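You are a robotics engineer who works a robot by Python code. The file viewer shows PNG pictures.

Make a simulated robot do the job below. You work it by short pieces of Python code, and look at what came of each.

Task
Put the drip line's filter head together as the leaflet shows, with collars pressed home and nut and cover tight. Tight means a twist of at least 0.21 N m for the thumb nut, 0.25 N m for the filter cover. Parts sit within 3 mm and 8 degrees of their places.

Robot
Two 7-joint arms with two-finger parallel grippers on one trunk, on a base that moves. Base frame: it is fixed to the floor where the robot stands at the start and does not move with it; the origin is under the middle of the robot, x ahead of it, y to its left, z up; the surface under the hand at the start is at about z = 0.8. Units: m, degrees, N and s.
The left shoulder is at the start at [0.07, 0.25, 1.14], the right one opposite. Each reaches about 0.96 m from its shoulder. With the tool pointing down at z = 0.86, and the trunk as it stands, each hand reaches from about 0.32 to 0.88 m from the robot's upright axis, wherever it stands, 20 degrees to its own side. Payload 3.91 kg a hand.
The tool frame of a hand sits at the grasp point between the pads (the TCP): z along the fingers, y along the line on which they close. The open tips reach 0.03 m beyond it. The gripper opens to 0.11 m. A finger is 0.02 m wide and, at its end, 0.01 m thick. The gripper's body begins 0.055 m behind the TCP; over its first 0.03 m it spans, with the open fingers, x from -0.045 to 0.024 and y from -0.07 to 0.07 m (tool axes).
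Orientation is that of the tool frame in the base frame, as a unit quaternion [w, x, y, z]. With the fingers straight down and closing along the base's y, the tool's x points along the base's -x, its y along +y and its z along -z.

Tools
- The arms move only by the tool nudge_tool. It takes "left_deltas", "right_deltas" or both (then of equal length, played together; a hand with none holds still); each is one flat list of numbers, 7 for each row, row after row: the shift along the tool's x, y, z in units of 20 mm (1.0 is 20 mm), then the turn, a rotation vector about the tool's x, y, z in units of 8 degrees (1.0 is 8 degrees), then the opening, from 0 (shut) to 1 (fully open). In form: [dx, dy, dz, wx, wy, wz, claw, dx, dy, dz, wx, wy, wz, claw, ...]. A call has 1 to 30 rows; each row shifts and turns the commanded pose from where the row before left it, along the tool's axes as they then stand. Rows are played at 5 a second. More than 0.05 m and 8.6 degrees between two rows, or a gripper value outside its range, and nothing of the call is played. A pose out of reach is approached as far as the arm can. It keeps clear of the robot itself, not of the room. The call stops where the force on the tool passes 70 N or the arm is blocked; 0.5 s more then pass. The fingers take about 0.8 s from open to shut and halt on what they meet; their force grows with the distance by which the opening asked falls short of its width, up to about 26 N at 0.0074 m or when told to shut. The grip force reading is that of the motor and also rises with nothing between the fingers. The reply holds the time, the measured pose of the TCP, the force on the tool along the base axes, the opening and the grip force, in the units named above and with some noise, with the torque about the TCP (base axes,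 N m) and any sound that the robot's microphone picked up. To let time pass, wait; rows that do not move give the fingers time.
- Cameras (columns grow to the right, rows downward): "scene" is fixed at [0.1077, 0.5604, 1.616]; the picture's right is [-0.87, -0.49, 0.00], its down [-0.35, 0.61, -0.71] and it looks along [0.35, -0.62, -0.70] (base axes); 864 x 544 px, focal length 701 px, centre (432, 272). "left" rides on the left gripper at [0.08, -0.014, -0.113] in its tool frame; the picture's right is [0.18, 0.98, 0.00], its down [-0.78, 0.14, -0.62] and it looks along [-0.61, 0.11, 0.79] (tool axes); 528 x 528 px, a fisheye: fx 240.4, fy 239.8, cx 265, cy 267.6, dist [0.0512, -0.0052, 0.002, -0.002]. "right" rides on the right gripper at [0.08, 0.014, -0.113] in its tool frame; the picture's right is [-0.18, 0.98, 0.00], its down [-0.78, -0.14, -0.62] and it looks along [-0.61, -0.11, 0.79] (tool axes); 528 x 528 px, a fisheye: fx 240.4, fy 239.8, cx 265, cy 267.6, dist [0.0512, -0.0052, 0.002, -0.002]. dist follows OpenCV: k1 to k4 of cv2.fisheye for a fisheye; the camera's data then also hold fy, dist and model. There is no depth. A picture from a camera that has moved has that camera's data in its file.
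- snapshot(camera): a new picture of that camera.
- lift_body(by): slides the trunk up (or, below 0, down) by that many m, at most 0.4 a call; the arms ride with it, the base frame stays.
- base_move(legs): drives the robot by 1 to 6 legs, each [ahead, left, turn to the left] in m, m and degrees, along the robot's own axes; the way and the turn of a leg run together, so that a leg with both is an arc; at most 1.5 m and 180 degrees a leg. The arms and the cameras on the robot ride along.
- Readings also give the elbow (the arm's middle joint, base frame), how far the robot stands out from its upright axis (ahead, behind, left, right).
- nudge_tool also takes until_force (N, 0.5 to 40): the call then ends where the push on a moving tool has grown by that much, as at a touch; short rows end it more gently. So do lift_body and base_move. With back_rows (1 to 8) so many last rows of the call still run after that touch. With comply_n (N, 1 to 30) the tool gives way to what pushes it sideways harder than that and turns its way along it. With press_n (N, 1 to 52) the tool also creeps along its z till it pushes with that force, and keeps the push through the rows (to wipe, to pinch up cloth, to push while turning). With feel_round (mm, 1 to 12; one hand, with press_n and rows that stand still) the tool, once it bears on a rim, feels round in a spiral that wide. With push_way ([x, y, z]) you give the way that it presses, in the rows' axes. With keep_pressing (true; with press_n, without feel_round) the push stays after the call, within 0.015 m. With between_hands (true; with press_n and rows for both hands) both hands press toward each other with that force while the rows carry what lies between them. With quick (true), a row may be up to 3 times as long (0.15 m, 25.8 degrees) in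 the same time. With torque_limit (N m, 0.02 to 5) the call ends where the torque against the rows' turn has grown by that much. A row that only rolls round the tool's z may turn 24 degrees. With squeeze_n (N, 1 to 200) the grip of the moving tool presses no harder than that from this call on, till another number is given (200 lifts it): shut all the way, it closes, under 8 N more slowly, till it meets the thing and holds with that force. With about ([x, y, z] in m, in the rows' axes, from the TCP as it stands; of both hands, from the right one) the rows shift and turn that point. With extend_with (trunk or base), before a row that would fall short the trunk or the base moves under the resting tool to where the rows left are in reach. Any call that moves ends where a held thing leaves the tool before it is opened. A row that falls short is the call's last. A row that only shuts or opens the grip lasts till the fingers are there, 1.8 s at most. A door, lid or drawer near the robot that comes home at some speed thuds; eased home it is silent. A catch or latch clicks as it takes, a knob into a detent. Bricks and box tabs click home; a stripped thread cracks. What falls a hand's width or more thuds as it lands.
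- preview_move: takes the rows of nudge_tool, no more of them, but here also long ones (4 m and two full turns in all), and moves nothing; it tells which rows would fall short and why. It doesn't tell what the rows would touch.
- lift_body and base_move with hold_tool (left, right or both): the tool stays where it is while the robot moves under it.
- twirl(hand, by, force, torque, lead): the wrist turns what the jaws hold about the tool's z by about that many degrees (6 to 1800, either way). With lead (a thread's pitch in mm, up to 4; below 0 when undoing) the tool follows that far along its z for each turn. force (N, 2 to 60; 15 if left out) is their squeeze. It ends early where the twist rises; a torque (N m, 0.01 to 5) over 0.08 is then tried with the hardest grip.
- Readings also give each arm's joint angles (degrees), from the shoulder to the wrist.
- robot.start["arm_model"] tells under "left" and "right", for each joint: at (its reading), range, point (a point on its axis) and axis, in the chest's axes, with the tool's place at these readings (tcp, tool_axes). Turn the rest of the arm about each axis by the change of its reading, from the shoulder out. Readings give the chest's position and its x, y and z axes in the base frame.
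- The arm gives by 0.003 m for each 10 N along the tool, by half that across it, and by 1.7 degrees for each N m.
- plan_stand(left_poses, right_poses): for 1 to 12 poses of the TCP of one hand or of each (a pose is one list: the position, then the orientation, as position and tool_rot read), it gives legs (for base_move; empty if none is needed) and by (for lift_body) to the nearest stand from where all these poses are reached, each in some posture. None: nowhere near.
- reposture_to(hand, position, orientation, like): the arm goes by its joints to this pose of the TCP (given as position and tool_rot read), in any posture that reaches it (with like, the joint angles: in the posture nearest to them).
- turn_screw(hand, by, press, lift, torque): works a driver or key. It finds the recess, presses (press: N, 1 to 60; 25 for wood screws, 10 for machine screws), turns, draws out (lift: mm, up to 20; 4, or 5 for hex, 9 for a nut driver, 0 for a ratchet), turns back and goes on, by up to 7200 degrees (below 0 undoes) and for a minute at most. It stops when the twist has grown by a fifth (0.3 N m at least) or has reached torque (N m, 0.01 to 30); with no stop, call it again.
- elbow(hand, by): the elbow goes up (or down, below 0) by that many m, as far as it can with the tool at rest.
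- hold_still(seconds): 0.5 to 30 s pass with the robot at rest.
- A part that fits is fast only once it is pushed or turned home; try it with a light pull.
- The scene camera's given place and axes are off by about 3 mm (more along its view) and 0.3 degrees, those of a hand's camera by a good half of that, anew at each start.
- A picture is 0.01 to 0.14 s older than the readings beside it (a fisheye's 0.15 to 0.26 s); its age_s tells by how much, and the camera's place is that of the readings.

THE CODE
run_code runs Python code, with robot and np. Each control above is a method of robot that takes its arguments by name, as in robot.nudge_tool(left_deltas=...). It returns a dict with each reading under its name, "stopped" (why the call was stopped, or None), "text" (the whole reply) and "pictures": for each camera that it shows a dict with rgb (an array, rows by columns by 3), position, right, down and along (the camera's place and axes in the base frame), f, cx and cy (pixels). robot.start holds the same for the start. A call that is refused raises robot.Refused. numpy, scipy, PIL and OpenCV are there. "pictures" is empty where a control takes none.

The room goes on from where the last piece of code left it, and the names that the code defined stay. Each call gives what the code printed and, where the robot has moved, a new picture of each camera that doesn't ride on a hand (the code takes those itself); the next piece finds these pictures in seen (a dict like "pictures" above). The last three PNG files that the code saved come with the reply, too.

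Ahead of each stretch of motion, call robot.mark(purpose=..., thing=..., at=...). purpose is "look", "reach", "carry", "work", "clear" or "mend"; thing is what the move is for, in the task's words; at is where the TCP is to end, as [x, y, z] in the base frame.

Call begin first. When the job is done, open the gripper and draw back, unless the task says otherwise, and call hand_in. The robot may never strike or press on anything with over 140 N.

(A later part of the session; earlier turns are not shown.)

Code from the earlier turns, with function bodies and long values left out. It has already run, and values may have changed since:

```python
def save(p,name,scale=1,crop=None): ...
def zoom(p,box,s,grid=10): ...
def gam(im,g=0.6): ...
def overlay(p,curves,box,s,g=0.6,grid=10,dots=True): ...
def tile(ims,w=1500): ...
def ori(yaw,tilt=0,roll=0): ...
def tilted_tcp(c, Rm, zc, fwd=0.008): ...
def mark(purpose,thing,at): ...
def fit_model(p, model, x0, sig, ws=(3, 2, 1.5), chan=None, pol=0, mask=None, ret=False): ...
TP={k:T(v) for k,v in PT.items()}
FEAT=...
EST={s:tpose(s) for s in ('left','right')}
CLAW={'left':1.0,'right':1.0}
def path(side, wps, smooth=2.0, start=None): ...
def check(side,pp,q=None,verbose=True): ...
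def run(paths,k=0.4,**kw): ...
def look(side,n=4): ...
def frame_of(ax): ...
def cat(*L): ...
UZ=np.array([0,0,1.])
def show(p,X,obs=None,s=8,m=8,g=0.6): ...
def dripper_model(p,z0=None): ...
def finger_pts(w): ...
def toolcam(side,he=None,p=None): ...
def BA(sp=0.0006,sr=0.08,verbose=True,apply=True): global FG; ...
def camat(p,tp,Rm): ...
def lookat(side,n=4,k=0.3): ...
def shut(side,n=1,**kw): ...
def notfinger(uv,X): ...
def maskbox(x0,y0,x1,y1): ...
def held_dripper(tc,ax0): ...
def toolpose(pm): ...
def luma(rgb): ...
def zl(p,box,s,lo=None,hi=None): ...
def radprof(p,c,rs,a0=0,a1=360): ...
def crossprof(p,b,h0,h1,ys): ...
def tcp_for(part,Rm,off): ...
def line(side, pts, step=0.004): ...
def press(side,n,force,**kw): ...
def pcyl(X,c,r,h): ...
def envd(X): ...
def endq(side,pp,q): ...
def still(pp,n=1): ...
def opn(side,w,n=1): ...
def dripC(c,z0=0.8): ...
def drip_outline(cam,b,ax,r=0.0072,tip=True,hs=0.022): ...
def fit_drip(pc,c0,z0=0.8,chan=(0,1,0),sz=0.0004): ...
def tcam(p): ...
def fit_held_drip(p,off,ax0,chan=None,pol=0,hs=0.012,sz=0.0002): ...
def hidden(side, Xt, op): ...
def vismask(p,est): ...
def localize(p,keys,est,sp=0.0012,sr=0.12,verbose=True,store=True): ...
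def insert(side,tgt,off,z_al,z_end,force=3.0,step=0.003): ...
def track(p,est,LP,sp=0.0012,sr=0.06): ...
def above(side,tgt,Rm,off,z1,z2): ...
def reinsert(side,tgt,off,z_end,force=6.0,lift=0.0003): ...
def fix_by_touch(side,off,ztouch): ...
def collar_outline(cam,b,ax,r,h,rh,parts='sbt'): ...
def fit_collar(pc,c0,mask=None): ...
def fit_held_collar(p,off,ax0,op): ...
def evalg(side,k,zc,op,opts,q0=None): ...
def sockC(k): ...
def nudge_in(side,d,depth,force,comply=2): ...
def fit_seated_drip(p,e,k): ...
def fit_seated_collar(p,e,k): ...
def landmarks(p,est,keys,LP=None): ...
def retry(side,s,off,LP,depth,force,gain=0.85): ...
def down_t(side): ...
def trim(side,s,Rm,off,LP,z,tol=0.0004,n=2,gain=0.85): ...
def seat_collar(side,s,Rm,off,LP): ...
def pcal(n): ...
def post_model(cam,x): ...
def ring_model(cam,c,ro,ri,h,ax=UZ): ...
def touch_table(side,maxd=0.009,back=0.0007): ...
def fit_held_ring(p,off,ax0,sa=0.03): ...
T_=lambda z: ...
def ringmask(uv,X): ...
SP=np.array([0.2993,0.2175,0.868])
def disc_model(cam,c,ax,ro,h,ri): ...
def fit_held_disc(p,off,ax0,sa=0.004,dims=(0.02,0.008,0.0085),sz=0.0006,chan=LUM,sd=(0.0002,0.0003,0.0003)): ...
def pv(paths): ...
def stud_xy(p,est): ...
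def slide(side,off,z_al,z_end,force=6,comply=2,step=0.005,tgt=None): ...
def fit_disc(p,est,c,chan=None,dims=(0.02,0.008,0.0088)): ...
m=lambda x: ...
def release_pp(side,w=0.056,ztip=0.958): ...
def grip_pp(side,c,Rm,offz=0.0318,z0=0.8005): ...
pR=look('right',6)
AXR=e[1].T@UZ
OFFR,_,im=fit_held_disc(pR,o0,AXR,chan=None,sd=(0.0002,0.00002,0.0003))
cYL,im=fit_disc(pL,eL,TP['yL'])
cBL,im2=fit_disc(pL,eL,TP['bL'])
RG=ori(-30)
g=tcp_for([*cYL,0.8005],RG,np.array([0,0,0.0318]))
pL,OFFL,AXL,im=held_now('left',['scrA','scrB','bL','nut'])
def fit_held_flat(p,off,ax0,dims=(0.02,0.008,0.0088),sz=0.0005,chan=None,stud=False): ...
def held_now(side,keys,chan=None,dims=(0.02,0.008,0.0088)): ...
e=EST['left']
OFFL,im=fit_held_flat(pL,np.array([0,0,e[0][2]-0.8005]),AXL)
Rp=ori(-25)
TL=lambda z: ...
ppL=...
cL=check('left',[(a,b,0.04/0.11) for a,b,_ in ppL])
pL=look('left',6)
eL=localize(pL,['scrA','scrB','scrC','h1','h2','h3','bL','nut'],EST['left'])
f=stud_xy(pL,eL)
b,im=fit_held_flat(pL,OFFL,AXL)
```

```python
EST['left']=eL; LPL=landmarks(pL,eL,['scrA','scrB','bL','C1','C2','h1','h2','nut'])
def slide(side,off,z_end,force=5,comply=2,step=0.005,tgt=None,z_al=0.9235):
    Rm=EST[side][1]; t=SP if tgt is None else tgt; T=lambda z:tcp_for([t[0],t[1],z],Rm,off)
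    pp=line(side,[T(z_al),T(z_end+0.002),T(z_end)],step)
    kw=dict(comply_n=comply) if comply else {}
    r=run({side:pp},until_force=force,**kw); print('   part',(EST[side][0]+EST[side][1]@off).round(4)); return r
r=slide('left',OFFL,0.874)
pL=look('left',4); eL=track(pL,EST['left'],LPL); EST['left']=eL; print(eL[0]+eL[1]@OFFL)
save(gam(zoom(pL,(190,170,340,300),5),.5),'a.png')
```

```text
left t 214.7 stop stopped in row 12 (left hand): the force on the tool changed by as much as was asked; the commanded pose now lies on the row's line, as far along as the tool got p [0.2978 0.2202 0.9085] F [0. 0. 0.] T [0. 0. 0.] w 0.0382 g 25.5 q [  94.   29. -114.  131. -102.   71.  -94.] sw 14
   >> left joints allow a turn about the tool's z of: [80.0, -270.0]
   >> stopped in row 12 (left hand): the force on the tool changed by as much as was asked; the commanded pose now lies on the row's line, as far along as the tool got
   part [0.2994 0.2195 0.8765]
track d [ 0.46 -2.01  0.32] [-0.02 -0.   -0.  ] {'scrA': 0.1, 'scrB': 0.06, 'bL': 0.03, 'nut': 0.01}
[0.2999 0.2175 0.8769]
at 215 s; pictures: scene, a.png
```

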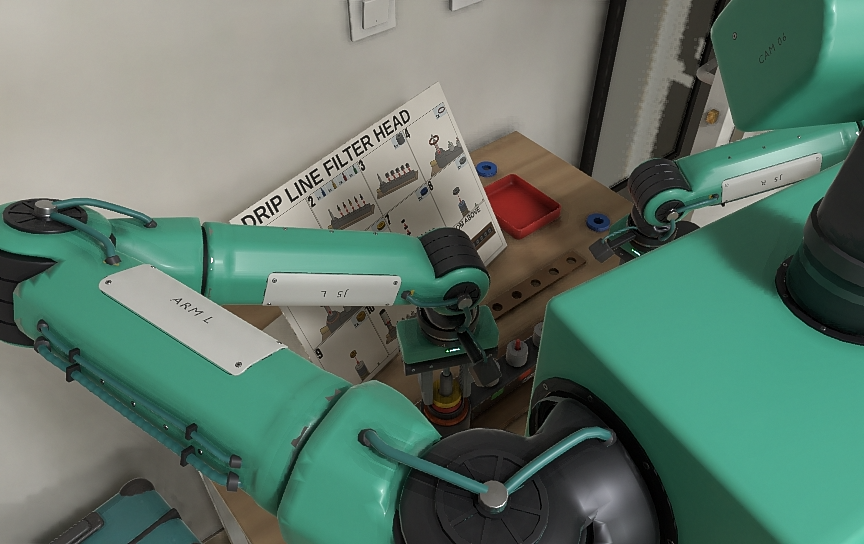

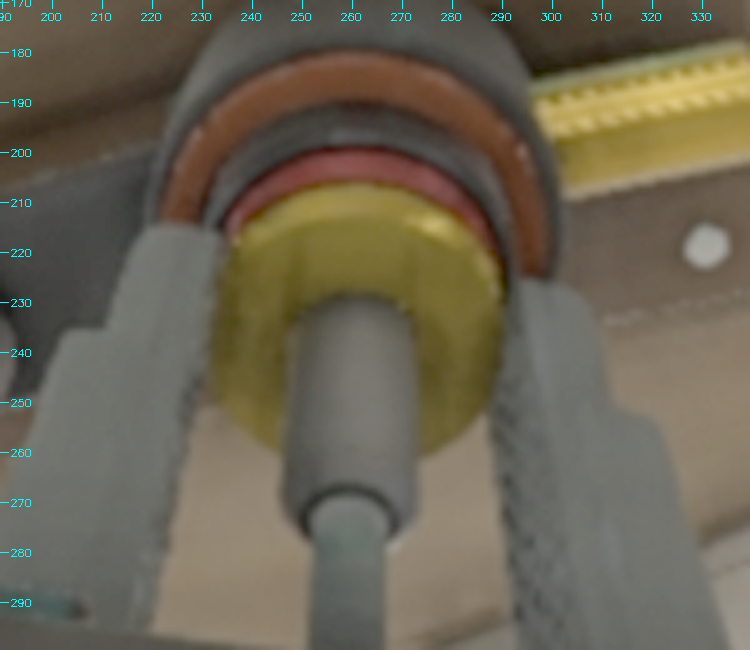

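```python
mark('clear','yellow disc',EST['left'][0]+[0,0,0.08])
opn('left',0.056)
p0,R0=EST['left']; RG=ori(-30); g=tcp_for([*cBL,0.8005],RG,np.array([0,0,0.032]))
ppL=still(path('left',[(p0+[0,0,0.015],None,None,0.014),((p0[0],p0[1],0.993),None,None,0.032),((0.335,0.30,0.995),None,None,0.035),(g+[-0.005,-0.01,0.08],RG,None,0.04),(g+[0,0,0.016],RG,None,0.022),(g,RG,None,0.009)],2.0),1); cL=check('left',ppL)
ppL+=[(g,RG,0.0)]*4
e=EST['right']; OFFR,im=fit_held_flat(pR,OFFR,AXR)
Rp=ori(-40,5); TR=lambda z:tcp_for([*SP[:2],z],Rp,OFFR)
ppR=still(path('right',[(e[0]+[0,0.002,0.03],None,None,0.016),((0.298,-0.15,0.94),None,None,0.03),((0.30,-0.05,0.985),ori(-75,5),None,0.035),((0.30,0.16,0.999),Rp,None,0.036),(TR(0.968),Rp,None,0.028),(TR(0.955),Rp,None,0.008),(TR(0.928),Rp,None,0.011)],2.0),2)
cR=check('right',[(a,b,0.04/0.11) for a,b,_ in ppR]); print([np.round(a+b@OFFR,3).tolist() for a,b,_ in ppR])
print([round(float(np.linalg.norm(ppL[min(i,len(ppL)-1)][0]-ppR[min(i,len(ppR)-1)][0])),2) for i in range(max(len(ppL),len(ppR)))])
ok=pv({'left':ppL,'right':ppR})
```

```text
left t 215.3 stop None p [0.2981 0.2202 0.9078] F [-0.5  0.   0.3] T [0.02 0.01 0.03] w 0.0561 g 0.0 q [  94.   29. -114.  131. -102.   71.  -94.] sw 14
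   >> left joints allow a turn about the tool's z of: [80.0, -270.0]
left 18 rows; ikerr 0.0001 {'hand-leaf': (0.074, 16), 'hand-mani': (0.036, 0), 'hand-spindle': (0.018, 4), 'hand-fbase': (0.016, 0), 'hand-spindle2': (0.022, 1), 'hand-fbase2': (0.028, 0)} q [  91.   63. -123.  124. -109.   64. -136.] sw 18
held [ 0.0007 -0.0005  0.0319] [0.0201 0.0093] 0.35 33
right 24 rows; ikerr 0.0001 {'arm-door': (0.071, 10), 'hand-mani': (0.066, 3), 'hand-spindle': (0.017, 19), 'hand-fbase': (0.061, 21), 'hand-cover': (0.02, 0), 'hand-spindle2': (0.016, 23), 'hand-fbase2': (0.075, 21)} q [  85.    4.  -94.  115. -100.   92.  -38.] sw -1
[[0.295, -0.172, 0.805], [0.295, -0.171, 0.817], [0.295, -0.169, 0.836], [0.296, -0.163, 0.862], [0.297, -0.155, 0.89], [0.298, -0.137, 0.912], [0.299, -0.108, 0.928], [0.299, -0.077, 0.942], [0.3, -0.044, 0.952], [0.3, -0.009, 0.956], [0.301, 0.027, 0.958], [0.301, 0.062, 0.961], [0.301, 0.098, 0.963], [0.301, 0.133, 0.965], [0.301, 0.165, 0.967], [0.3, 0.194, 0.968], [0.299, 0.212, 0.965], [0.299, 0.217, 0.959], [0.299, 0.217, 0.949], [0.299, 0.217, 0.939], [0.299, 0.217, 0.931], [0.299, 0.217, 0.928], [0.299, 0.217, 0.928], [0.299, 0.217, 0.928]]
[0.4, 0.4, 0.39, 0.39, 0.4, 0.41, 0.41, 0.41, 0.41, 0.41, 0.4, 0.38, 0.36, 0.34, 0.32, 0.3, 0.28, 0.28, 0.27, 0.27, 0.26, 0.26, 0.26, 0.26]
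every row is in reach
at 215 s; pictures: scene
```

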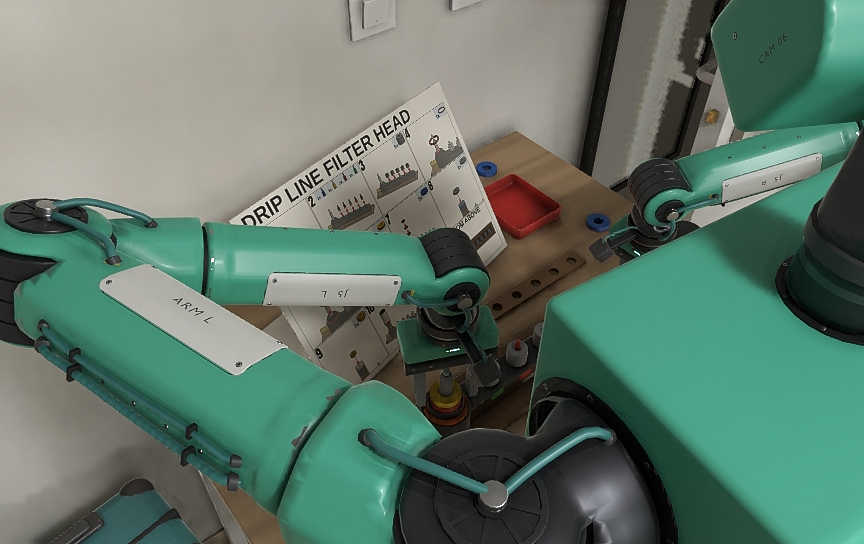

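```python
assert ok
mark('carry','yellow disc',TR(0.884))
r=run({'left':ppL,'right':ppR})
FEAT.pop('bL',None)
pR=look('right',6)
eR=localize(pR,['scrA','scrB','scrC','h1','h2','h3','h4','nut'],EST['right'])
print(eR[0]+eR[1]@OFFR-SP); f=stud_xy(pR,eR); print(f['x'],f['rms'])
b,im=fit_held_flat(pR,OFFR,AXR)
pL,OFFL,AXL,im2=held_now('left',['scrA','scrB','nut','plate'])
save(tile([im,im2]),'a.png')
```

```text
left t 220.9 stop None p [0.3765 0.4327 0.8311] F [0.3 0.9 0.5] T [ 0.02 -0.02  0.01] w 0.0387 g 25.4 q [  92.   63. -123.  125. -109.   64. -136.] sw 18
   >> left joints allow a turn about the tool's z of: [40.0, -310.0]
   >> right joints allow a turn about the tool's z of: [210.0, -130.0]
   err mm [-0.5  0.  -1.4] deg [-0.34  0.03 -0.17]
right t 220.9 stop None p [0.2994 0.2192 0.9594] F [-0.1  0.2 -0.4] T [-0.01 -0.   -0.01] w 0.0389 g 25.2 q [ 86.   5. -94. 116. -99.  92. -37.] sw -1
   >> left joints allow a turn about the tool's z of: [40.0, -310.0]
   >> right joints allow a turn about the tool's z of: [210.0, -130.0]
   err mm [ 1.4  0.  -0.5] deg [-0.03 -0.28  0.04]
loc d [ 1.13 -0.58  0.81] [-0.01 -0.03 -0.03] {'scrA': 0.05, 'scrB': 0.03}
[ 0.0018 -0.0006  0.0606]
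[0.2996 0.2178 0.0036] 0.10486817837741144
held [ 0.0011 -0.0003  0.0317] [0.0201 0.0095] 0.36 45
loc d [ 0.28 -0.28  0.54] [-0.04  0.01 -0.06] {'scrB': 0.04, 'nut': 0.09}
held [-0.0011  0.      0.0319] [0.0201 0.0083] 0.39 50
at 221 s; pictures: scene, a.png
```

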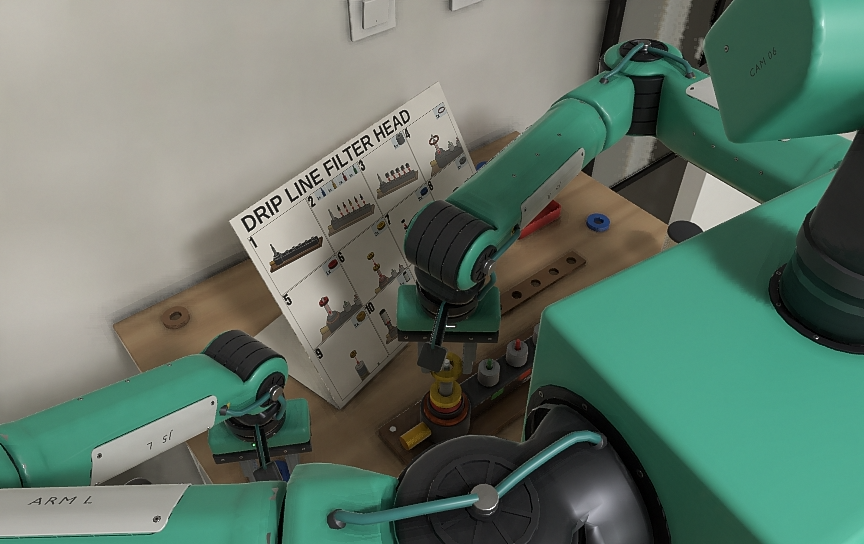

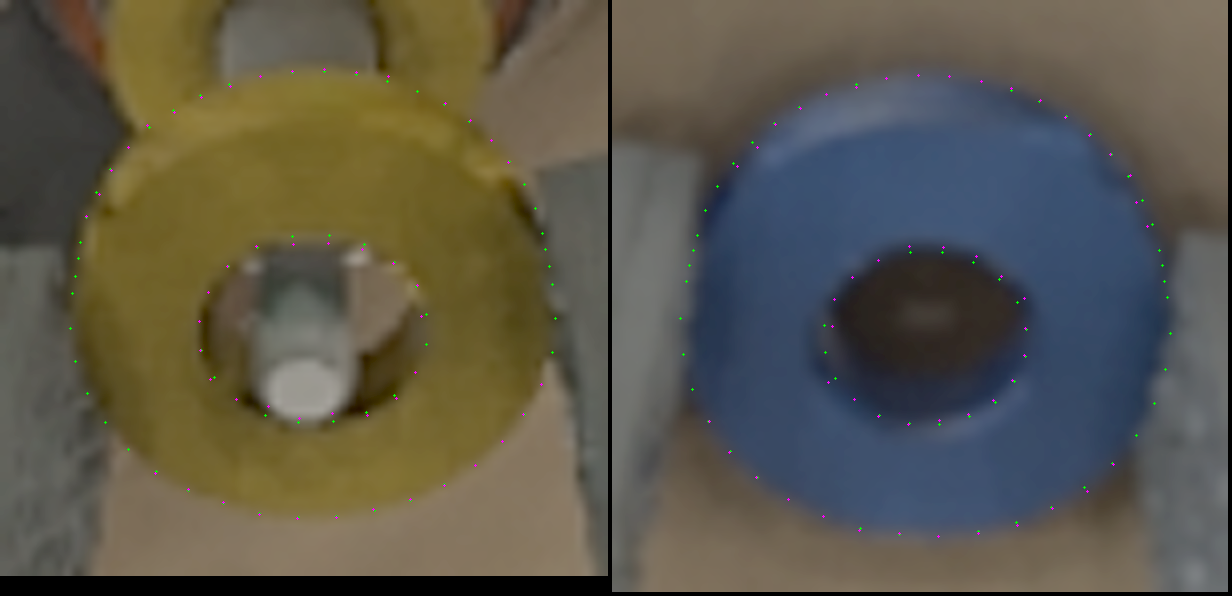

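```python
EST['right']=eR; OFFR=(OFFR+b)/2; LPR=landmarks(pR,eR,['scrA','scrB','C1','C2','h1','h2','nut']); print(list(LPR))
r=slide('right',OFFR,0.882,tgt=(0.2994,0.2176))
pR=look('right',4); eR=track(pR,EST['right'],LPR); EST['right']=eR; print(eR[0]+eR[1]@OFFR)
save(gam(zoom(pR,(190,170,340,300),5),.5),'a.png')
```

```text
['scrA', 'scrB']
right t 223.6 stop stopped in row 11 (right hand): the force on the tool changed by as much as was asked; the commanded pose now lies on the row's line, as far along as the tool got p [0.2979 0.2201 0.9171] F [ 0.5 -0.4  0.3] T [ 0.02 -0.   -0.02] w 0.0389 g 26.0 q [  82.    4.  -98.  114. -104.   90.  -37.] sw -1
   >> right joints allow a turn about the tool's z of: [220.0, -130.0]
   >> stopped in row 11 (right hand): the force on the tool changed by as much as was asked; the commanded pose now lies on the row's line, as far along as the tool got
   part [0.2991 0.2187 0.8853]
track d [ 0.32 -1.51  0.25] [-0.   -0.    0.01] {'scrA': 0.05, 'scrB': 0.05}
[0.2994 0.2172 0.8856]
at 224 s; pictures: scene, a.png
```

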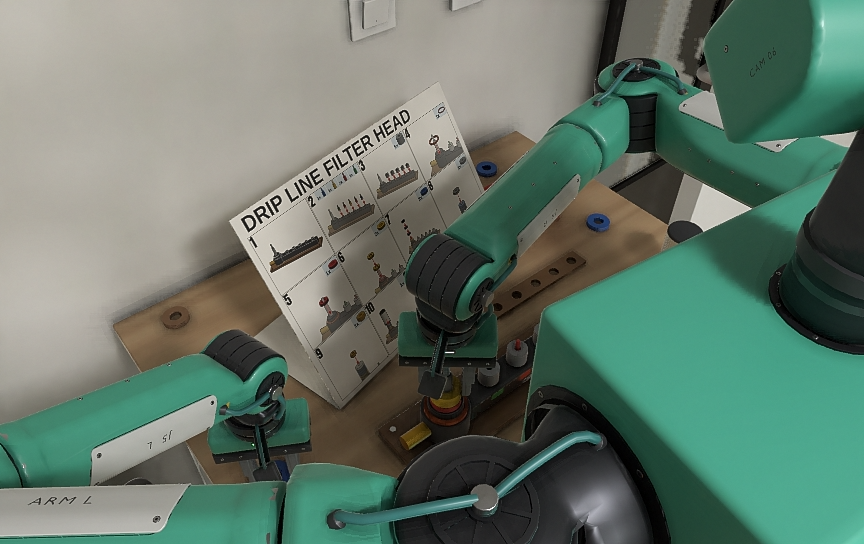

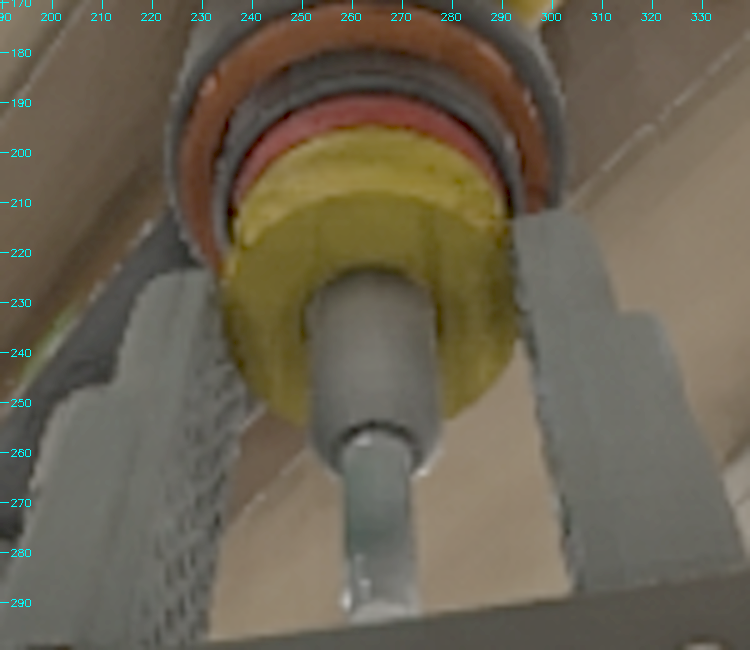

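```python
p0,R0=EST['right']; CL0=CLAW['right']; CLAW['right']=0.056/0.11
RG=ori(-40); g=tcp_for([*TP['bR1'][:2],0.8005],RG,np.array([0,0,0.032]))
ppR=still(path('right',[(p0+[0,0,0.015],None,None,0.014),((p0[0],p0[1],0.995),None,None,0.032),((0.31,0.12,0.995),None,None,0.04),((0.41,-0.17,0.955),RG,None,0.044),(g+[-0.004,0.008,0.06],RG,None,0.04),(g+[0,0,0.016],RG,None,0.022),(g,RG,None,0.009)],2.0),1); cR=check('right',ppR)
ppR+=[(g,RG,0.0)]*4; gR=g
e=EST['left']; Rp=ori(-30); TL=lambda z:tcp_for([*SP[:2],z],Rp,OFFL)
ppL=still(path('left',[(e[0]+[0,0,0.03],None,None,0.012),((0.372,0.41,0.93),None,None,0.02),((0.335,0.30,0.998),Rp,None,0.025),(TL(0.968),Rp,None,0.025),(TL(0.955),Rp,None,0.008),(TL(0.928),Rp,None,0.011)],2.0),2)
cL=check('left',[(a,b,0.04/0.11) for a,b,_ in ppL]); print([np.round(a+b@OFFL,3).tolist() for a,b,_ in ppL][8:])
print([round(float(np.linalg.norm(ppL[min(i,len(ppL)-1)][0]-ppR[min(i,len(ppR)-1)][0])),2) for i in range(max(len(ppL),len(ppR)))])
ok=pv({'left':ppL,'right':ppR}); CLAW['right']=CL0
```

```text
right 23 rows; ikerr 0.0002 {'arm-door': (0.038, 19), 'hand-door': (0.076, 22), 'hand-mani': (0.045, 0), 'hand-spindle': (0.022, 4), 'hand-fbase': (0.023, 0), 'hand-spindle2': (0.022, 0), 'hand-fbase2': (0.036, 0)} q [  75.   57.  -95.   92.  -99.   73. -111.] sw 7
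left 24 rows; ikerr 0.0002 {'hand-leaf': (0.076, 0), 'hand-spindle': (0.017, 19), 'hand-fbase': (0.062, 23), 'hand-spindle2': (0.017, 23), 'hand-fbase2': (0.076, 23)} q [ 101.   30. -109.  132.  -92.   74. -101.] sw 15
[[0.362, 0.377, 0.918], [0.355, 0.358, 0.93], [0.349, 0.338, 0.942], [0.342, 0.319, 0.954], [0.335, 0.298, 0.963], [0.326, 0.277, 0.967], [0.316, 0.255, 0.967], [0.307, 0.234, 0.967], [0.301, 0.221, 0.965], [0.299, 0.217, 0.958], [0.299, 0.217, 0.949], [0.299, 0.217, 0.939], [0.299, 0.217, 0.931], [0.299, 0.217, 0.928], [0.299, 0.217, 0.928], [0.299, 0.217, 0.928]]
[0.24, 0.25, 0.25, 0.26, 0.27, 0.29, 0.31, 0.33, 0.35, 0.37, 0.39, 0.41, 0.43, 0.45, 0.47, 0.49, 0.5, 0.51, 0.52, 0.52, 0.52, 0.52, 0.52, 0.52, 0.52, 0.52, 0.52]
every row is in reach
at 224 s; pictures: scene
```

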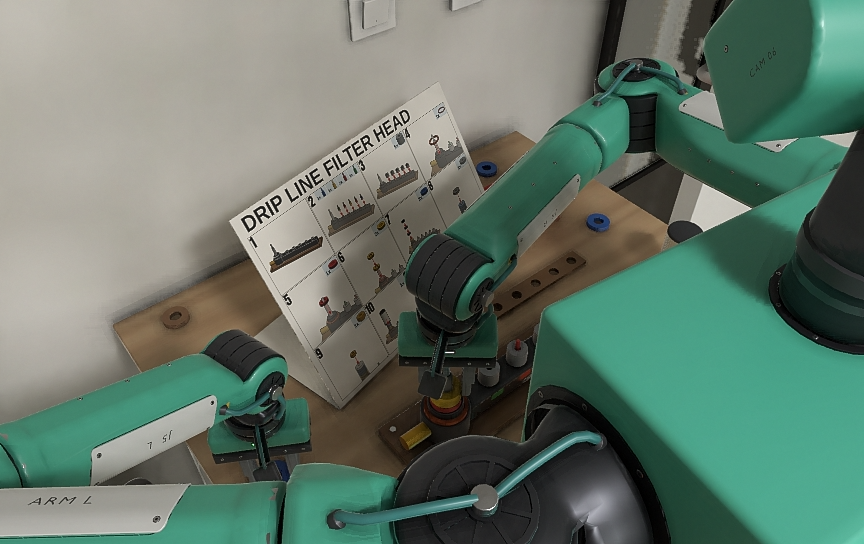

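```python
assert ok
mark('clear','yellow disc',EST['right'][0]+[0,0,0.08]); opn('right',0.056)
mark('carry','blue disc',TL(0.895))
r=run({'left':ppL,'right':ppR})
FEAT.pop('bR1',None)
pL=look('left',6)
eL=localize(pL,['scrA','scrB','scrC','h1','h2','h3','h4','nut','plate'],EST['left'])
print(eL[0]+eL[1]@OFFL-SP); f=stud_xy(pL,eL); print(f['x'],f['rms'])
b,im=fit_held_flat(pL,OFFL,AXL)
pR,OFFR,AXR,im2=held_now('right',['scrC','h4','h5','h6'])
save(tile([im,im2]),'a.png'); save(gam(pR['rgb'],.6),'b.png',2)
```

```text
right t 224.2 stop None p [0.297  0.2187 0.9177] F [0.6 0.3 0.2] T [-0.01  0.03 -0.01] w 0.0556 g 0.0 q [  82.    4.  -98.  115. -104.   90.  -37.] sw -1
   >> right joints allow a turn about the tool's z of: [220.0, -130.0]
left t 230.9 stop None p [0.2988 0.2196 0.9582] F [-0.   0.3  0.2] T [ 0.   -0.01 -0.05] w 0.0387 g 25.9 q [ 100.   30. -109.  133.  -93.   74. -101.] sw 14
   >> left joints allow a turn about the tool's z of: [70.0, -270.0]
   >> right joints allow a turn about the tool's z of: [280.0, -60.0]
   err mm [ 0.4  1.6 -1.7] deg [-0.11  0.12 -0.17]
right t 230.9 stop None p [ 0.4536 -0.2631  0.8315] F [ 0.2  0.4 -0.1] T [-0.04 -0.01  0.02] w 0.0376 g 25.6 q [  75.   57.  -94.   93. -100.   73. -110.] sw 6
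   >> left joints allow a turn about the tool's z of: [70.0, -270.0]
   >> right joints allow a turn about the tool's z of: [280.0, -60.0]
   err mm [ 0.8  0.7 -1. ] deg [ 0.09 -0.13 -0.17]
loc d [ 0.61 -1.43  1.13] [-0.03 -0.01 -0.08] {'scrA': 0.06, 'scrB': 0.04, 'scrC': 0.01, 'nut': 0.12, 'plate': 0.13}
[ 0.0007 -0.0008  0.0604]
[0.2987 0.2175 0.0041] 0.14418794958582395
held [-0.001   0.0001  0.0319] [0.02   0.0087] 0.43 43
loc d [0.28 0.13 0.07] [ 0.   -0.   -0.01] {'h6': 0.01}
held [ 0.0002 -0.0004  0.0316] [0.0202 0.0088] 0.38 50
at 231 s; pictures: scene, a.png, b.png
```

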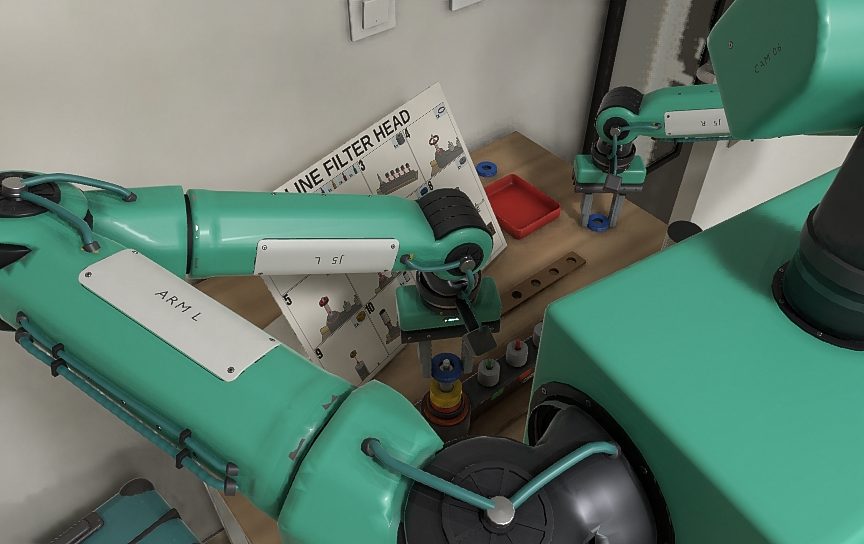

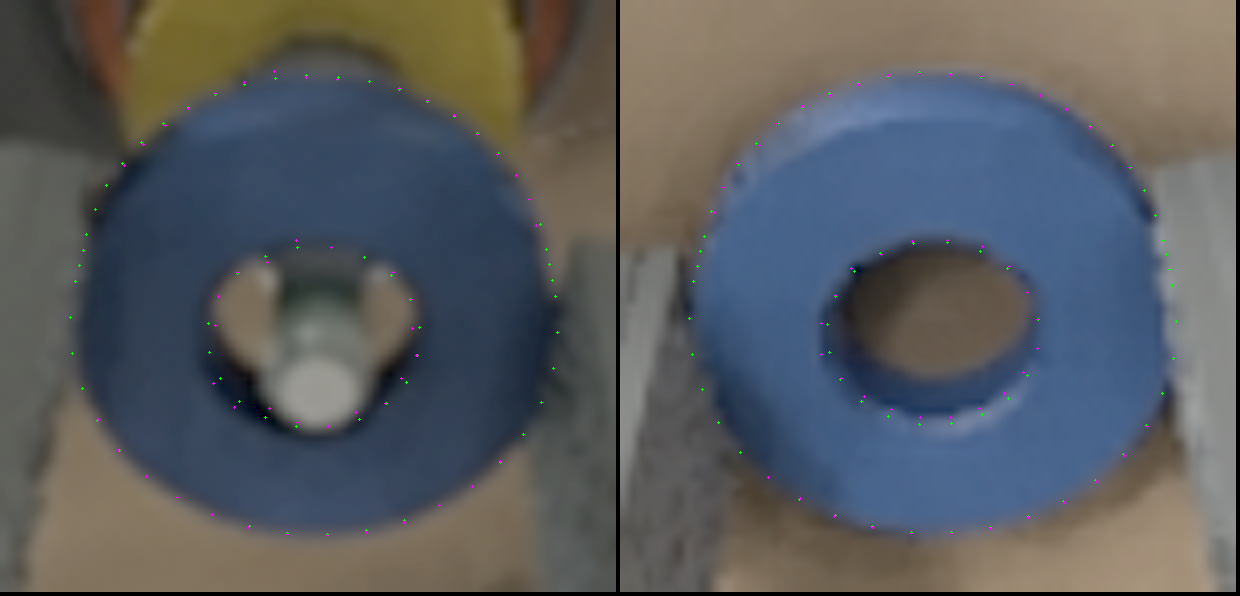

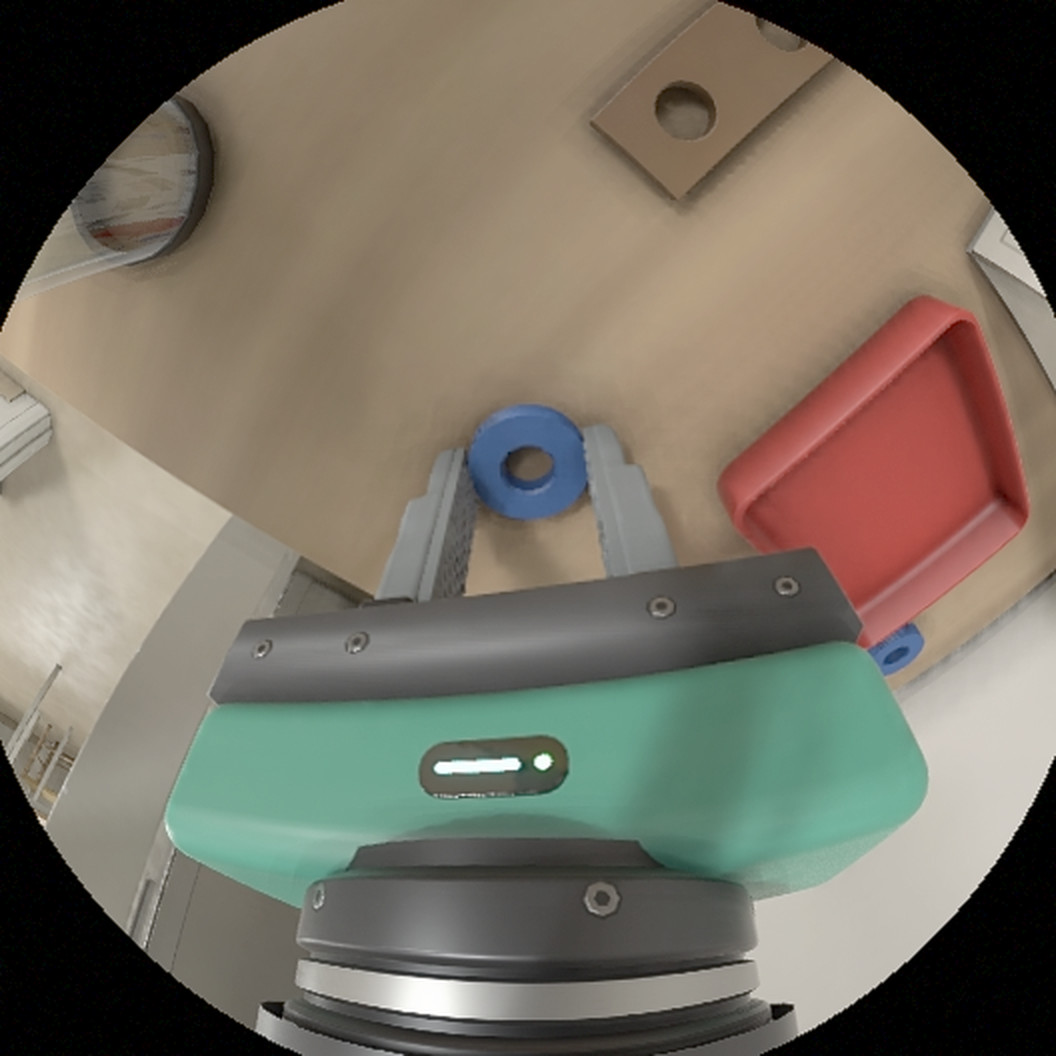

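```python
EST['left']=eL; LPL=landmarks(pL,eL,['scrA','scrB','C1','C2','h1','h2','nut','plate'])
r=slide('left',OFFL,0.8915,tgt=(0.2991,0.2175))
pL=look('left',4); eL=track(pL,EST['left'],LPL); EST['left']=eL; print(eL[0]+eL[1]@OFFL)
save(gam(zoom(pL,(190,170,340,300),5),.5),'a.png')
evalg('left','plate',0.802,0.056,[(-35,20),(-45,15),(-30,10),(-45,5),(-20,0),(-45,0),(-60,0),(-70,0),(-20,15),(-10,10)])
```

```text
left t 233.2 stop stopped in row 9 (left hand): the force on the tool changed by as much as was asked; the commanded pose now lies on the row's line, as far along as the tool got p [0.2975 0.2176 0.9262] F [ 0.6  0.4 -1.2] T [ 0.02  0.02 -0.01] w 0.0387 g 26.0 q [  97.   30. -112.  132.  -98.   72. -100.] sw 14
   >> left joints allow a turn about the tool's z of: [70.0, -280.0]
   >> stopped in row 9 (left hand): the force on the tool changed by as much as was asked; the commanded pose now lies on the row's line, as far along as the tool got
   part [0.2984 0.2171 0.8943]
track d [ 0.88 -0.11 -0.04] [-0.05 -0.02  0.03] {'scrA': 0.08, 'scrB': 0.1, 'nut': 0.19, 'plate': 0.11, 'C2': 0.11}
[0.2993 0.217  0.8942]
  plate -35 20 arm leaf 0.074 hand leaf 0.019 err 0.000 [  91.   59. -120.  109. -112.   45. -148.] margin 24
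  plate -45 15 arm leaf 0.064 hand leaf 0.019 err 0.000 [  91.   58. -119.  106. -102.   48. -164.] margin 7
  plate -30 10 arm leaf 0.042 hand leaf 0.014 err 0.000 [  91.   55. -119.  105. -103.   54. -147.] margin 24
  plate -45 5 arm leaf 0.032 hand leaf 0.008 err 0.000 [  91.   52. -119.  101.  -96.   58. -166.] margin 5
  plate -20 0 arm leaf 0.017 hand leaf 0.014 err 0.000 [  91.   50. -118.   99.  -94.   63. -143.] margin 29
  plate -45 0 arm leaf 0.017 hand leaf 0.002 err 0.000 [  91.   50. -118.   99.  -93.   63. -167.] margin 4
  plate -60 0 arm leaf 0.088 hand leaf 0.008 err 0.142 [ 103.   60. -118.  103. -102.   68. -172.] margin 0
  plate -70 0 arm leaf 0.020 hand leaf 0.018 err 0.012 [ -66.  147.   24.  106.  -92.   35. -172.] margin 0
  plate -20 15 arm leaf 0.050 hand leaf 0.016 err 0.000 [  91.   56. -120.  108. -112.   52. -131.] margin 27
  plate -10 10 arm leaf 0.033 hand leaf 0.014 err 0.000 [  91.   53. -119.  106. -107.   57. -124.] margin 28
at 233 s; pictures: scene, a.png
```

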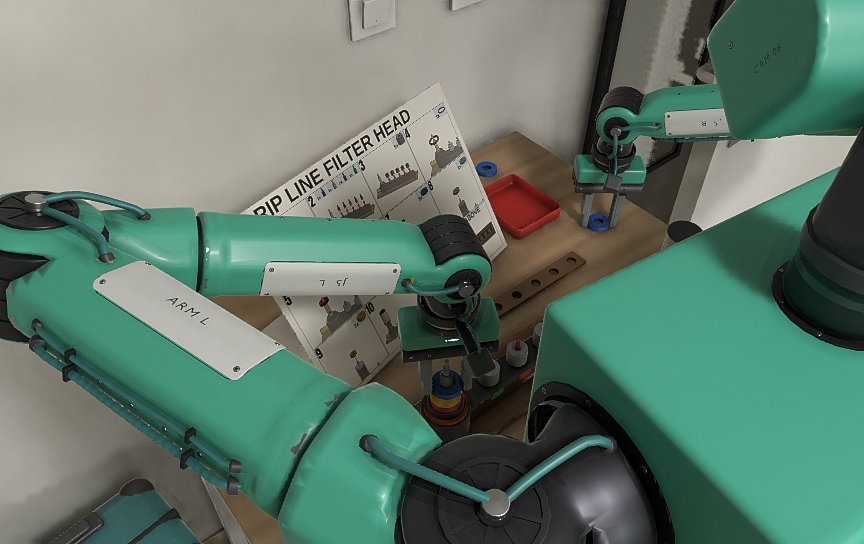

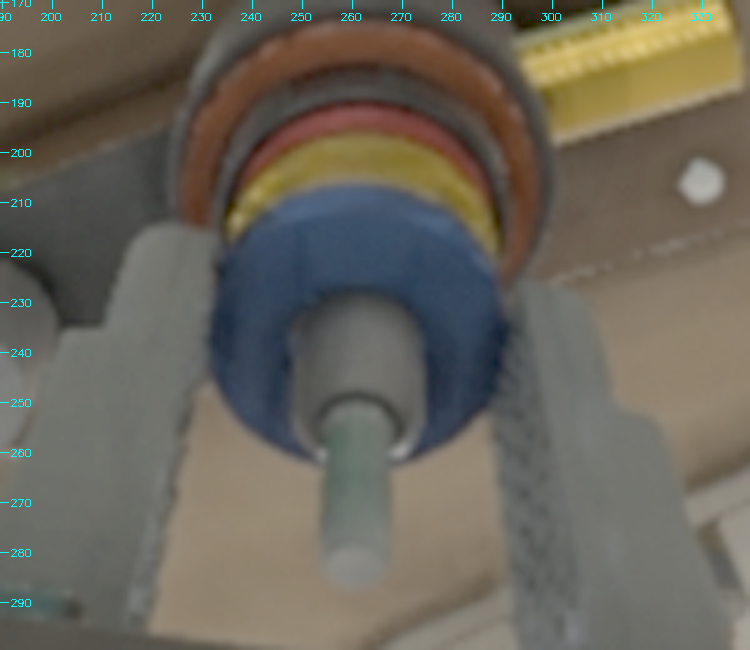

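```python
evalg('left','plate',0.802,0.056,[(-35,15),(-30,15),(-40,15),(-30,18)])
p0,R0=EST['left']; CL0=CLAW['left']; CLAW['left']=0.054/0.11
RPl=ori(-35,15); gP=tilted_tcp(TP['plate'],RPl,0.802,0.006)
ppL=still(path('left',[(p0+[0,0,0.015],None,None,0.014),((p0[0],p0[1],0.993),None,None,0.032),((0.335,0.31,0.995),None,None,0.035),((0.42,0.435,0.94),RPl,None,0.04),(gP+[-0.01,0.014,0.035],RPl,None,0.025)],2.0),1); cL=check('left',ppL)
e=EST['right']; Rp=ori(-20); TR=lambda z:tcp_for([*SP[:2],z],Rp,OFFR)
ppR=still(path('right',[(e[0]+[0,0,0.03],None,None,0.018),((0.43,-0.2,0.93),None,None,0.04),((0.36,0.0,0.985),ori(-30),None,0.044),((0.31,0.17,0.999),Rp,None,0.042),(TR(0.968),Rp,None,0.028),(TR(0.955),Rp,None,0.008),(TR(0.928),Rp,None,0.011)],2.0),2)
cR=check('right',[(a,b,0.04/0.11) for a,b,_ in ppR]); print([np.round(a+b@OFFR,3).tolist() for a,b,_ in ppR][8:])
print([round(float(np.linalg.norm(ppL[min(i,len(ppL)-1)][0]-ppR[min(i,len(ppR)-1)][0])),2) for i in range(max(len(ppL),len(ppR)))])
ok=pv({'left':ppL,'right':ppR}); CLAW['left']=CL0
```

```text
plate -35 15 arm leaf 0.059 hand leaf 0.014 err 0.000 [  91.   57. -120.  107. -107.   49. -151.] margin 21
  plate -30 15 arm leaf 0.057 hand leaf 0.013 err 0.000 [  91.   57. -120.  107. -108.   50. -144.] margin 27
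  plate -40 15 arm leaf 0.062 hand leaf 0.016 err 0.000 [  91.   57. -119.  106. -104.   49. -157.] margin 14
  plate -30 18 arm leaf 0.065 hand leaf 0.015 err 0.000 [  91.   58. -120.  109. -112.   48. -142.] margin 27
left 18 rows; ikerr 0.0001 {'arm-leaf': (0.078, 16), 'hand-leaf': (0.027, 15), 'hand-mani': (0.054, 0), 'hand-spindle': (0.016, 3), 'hand-fbase': (0.032, 0), 'hand-spindle2': (0.017, 0), 'hand-fbase2': (0.046, 0)} q [  93.   61. -117.  111. -105.   54. -153.] sw 16
right 24 rows; ikerr 0.0002 {'arm-door': (0.037, 0), 'hand-door': (0.076, 0), 'hand-spindle': (0.017, 19), 'hand-fbase': (0.062, 23), 'hand-spindle2': (0.016, 21), 'hand-fbase2': (0.076, 23)} q [ 85.   6. -93. 114. -96.  89. -60.] sw -2
[[0.379, -0.056, 0.938], [0.366, -0.018, 0.948], [0.354, 0.02, 0.955], [0.342, 0.059, 0.958], [0.331, 0.097, 0.961], [0.32, 0.135, 0.965], [0.31, 0.17, 0.967], [0.304, 0.198, 0.968], [0.3, 0.214, 0.965], [0.299, 0.217, 0.958], [0.299, 0.217, 0.949], [0.299, 0.217, 0.939], [0.299, 0.217, 0.931], [0.299, 0.217, 0.928], [0.299, 0.217, 0.928], [0.299, 0.217, 0.928]]
[0.51, 0.51, 0.5, 0.49, 0.48, 0.47, 0.45, 0.44, 0.43, 0.42, 0.41, 0.39, 0.37, 0.35, 0.34, 0.33, 0.33, 0.32, 0.32, 0.32, 0.31, 0.31, 0.31, 0.31]
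every row is in reach
at 233 s; pictures: scene
```

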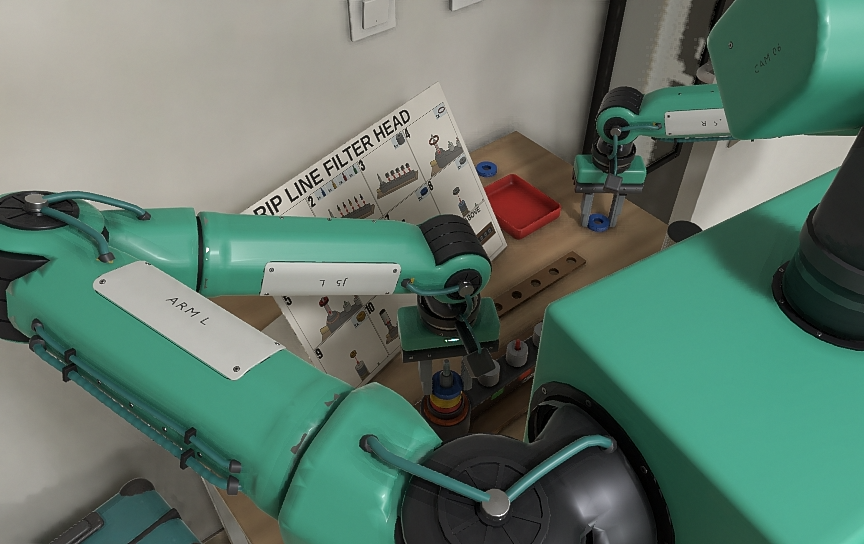

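```python
assert ok
mark('clear','blue disc',EST['left'][0]+[0,0,0.07]); opn('left',0.054)
mark('carry','blue disc',TR(0.904))
r=run({'left':ppL,'right':ppR})
pR=look('right',6)
eR=localize(pR,['scrA','scrB','scrC','h1','h2','h3','h4','nut'],EST['right'])
print(eR[0]+eR[1]@OFFR-SP); f=stud_xy(pR,eR); print(f['x'],f['rms']); fS=f
b,im=fit_held_flat(pR,OFFR,AXR)
pL=look('left',6)
save(im,'a.png'); save(gam(pL['rgb'],.6),'b.png',2)
```

```text
left t 234.0 stop None p [0.2989 0.2196 0.9252] F [-0.4  0.5 -0.3] T [-0.01 -0.    0.01] w 0.0536 g 0.0 q [  97.   30. -112.  132.  -98.   72. -100.] sw 14
   >> left joints allow a turn about the tool's z of: [70.0, -280.0]
left t 239.7 stop None p [0.5103 0.4295 0.868 ] F [-0.1  0.4  0.3] T [0.   0.   0.03] w 0.0536 g 0.0 q [  91.   62. -115.  111. -106.   54. -153.] sw 15
   >> left joints allow a turn about the tool's z of: [20.0, -330.0]
   >> right joints allow a turn about the tool's z of: [230.0, -110.0]
   err mm [-1.3  1.  -0.6] deg [-0.03  0.37  0.06]
right t 239.7 stop None p [0.2981 0.2187 0.961 ] F [-0.6 -1.  -0.3] T [ 0.02 -0.02  0.02] w 0.0376 g 26.0 q [ 84.   7. -93. 115. -97.  89. -59.] sw -2
   >> left joints allow a turn about the tool's z of: [20.0, -330.0]
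   >> right joints allow a turn about the tool's z of: [230.0, -110.0]
   err mm [-1.5  0.9  1.4] deg [ 0.11  0.34 -0.16]
loc d [-0.82 -0.06  0.61] [-0.02  0.02 -0.08] {'scrA': 0.08, 'scrB': 0.08, 'scrC': 0.02, 'nut': 0.08}
[-0.0015  0.0003  0.0612]
[0.2991 0.2176 0.0036] 0.30722669146617076
held [ 0.0003 -0.0003  0.0316] [0.0201 0.0087] 0.44 30
at 240 s; pictures: scene, a.png, b.png
```

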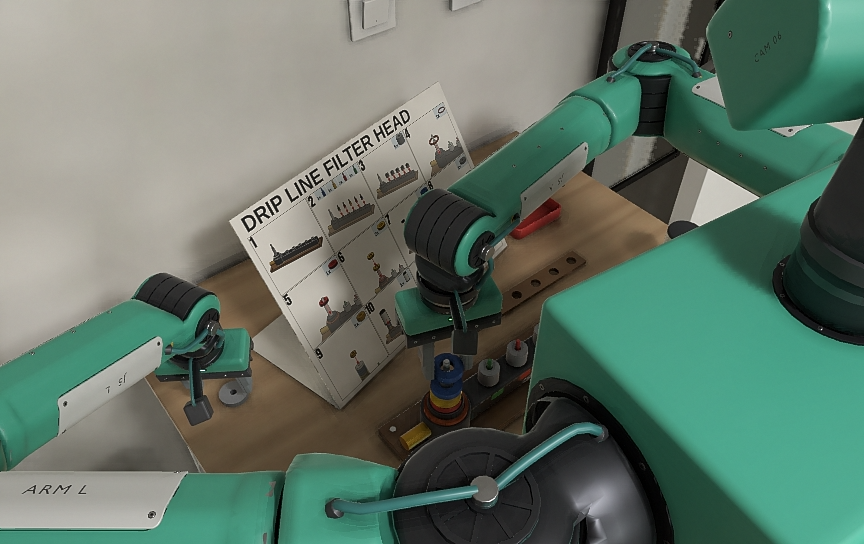

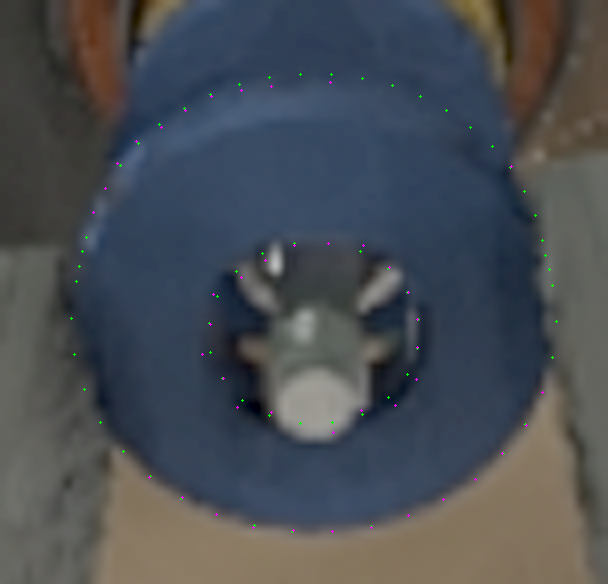

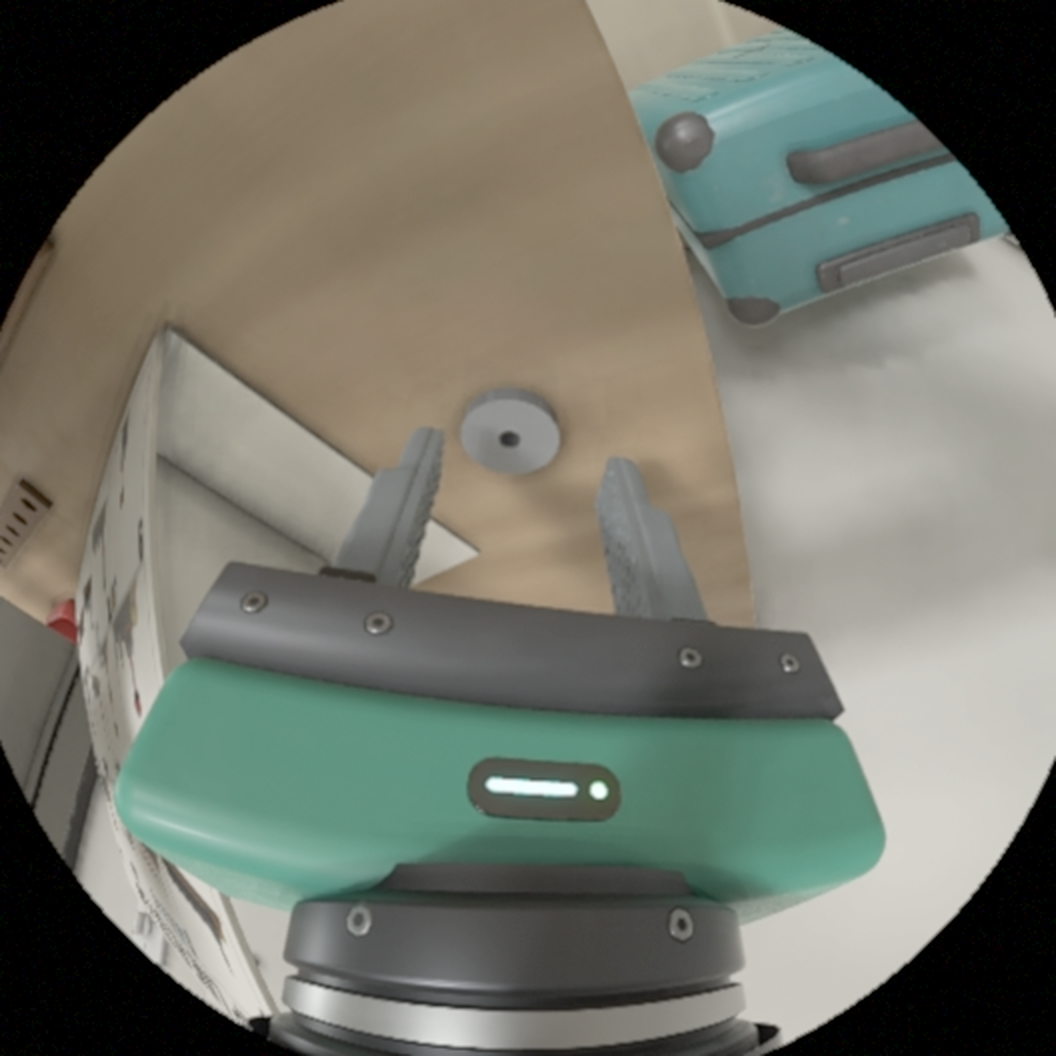

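```python
EST['right']=eR; LPR=landmarks(pR,eR,['scrA','scrB','C1','C2','h1','h2','nut'])
r=slide('right',OFFR,0.9005,tgt=(0.2993,0.2175))
pR=look('right',4); eR=track(pR,EST['right'],LPR); EST['right']=eR; print(eR[0]+eR[1]@OFFR)
imR=gam(zoom(pR,(200,170,330,300),4),.5)
pL,pc=lookat('left',6); cam=pc['position']; eL=EST['left']
m=lambda x:disc_model(cam,np.array([x[0],x[1],0.8005]),UZ,x[2],x[3],x[4])
f=fit_model(pc,m,[*TP['plate'][:2],0.02,0.007,0.004],[.003,.003,.001,.002,.001],ws=(5,3,2,1.5),chan=None,mask=vismask(pL,eL)); print(f['x'].round(4),f['rms'],f['n']); fP=f
save(tile([imR,show(pc,m(f['x'])[0],f['obs'],10)]),'a.png')
E=np.array([0.412,0.31,0.8])+np.linspace(0,1,30)[:,None]*np.array([0.14,0.035,0.27])
save(overlay(pc,[E],(0,140,264,528),3),'b.png')
```

```text
right t 241.8 stop stopped in row 8 (right hand): the force on the tool changed by as much as was asked; the commanded pose now lies on the row's line, as far along as the tool got p [0.3007 0.2175 0.9351] F [-1.5 -0.2  1. ] T [-0.    0.03  0.  ] w 0.0376 g 26.2 q [  82.    7.  -95.  114. -100.   88.  -60.] sw -2
   >> right joints allow a turn about the tool's z of: [240.0, -110.0]
   >> stopped in row 8 (right hand): the force on the tool changed by as much as was asked; the commanded pose now lies on the row's line, as far along as the tool got
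   part [0.3001 0.2172 0.9035]
track d [-0.09 -0.19  0.21] [-0.05 -0.01  0.05] {'scrA': 0.15, 'scrB': 0.11, 'nut': 0.13, 'C2': 0.05}
[0.3    0.217  0.9037]
[0.5267 0.4124 0.0198 0.0083 0.004 ] 0.20608997818547048 45
at 242 s; pictures: scene, a.png, b.png
```

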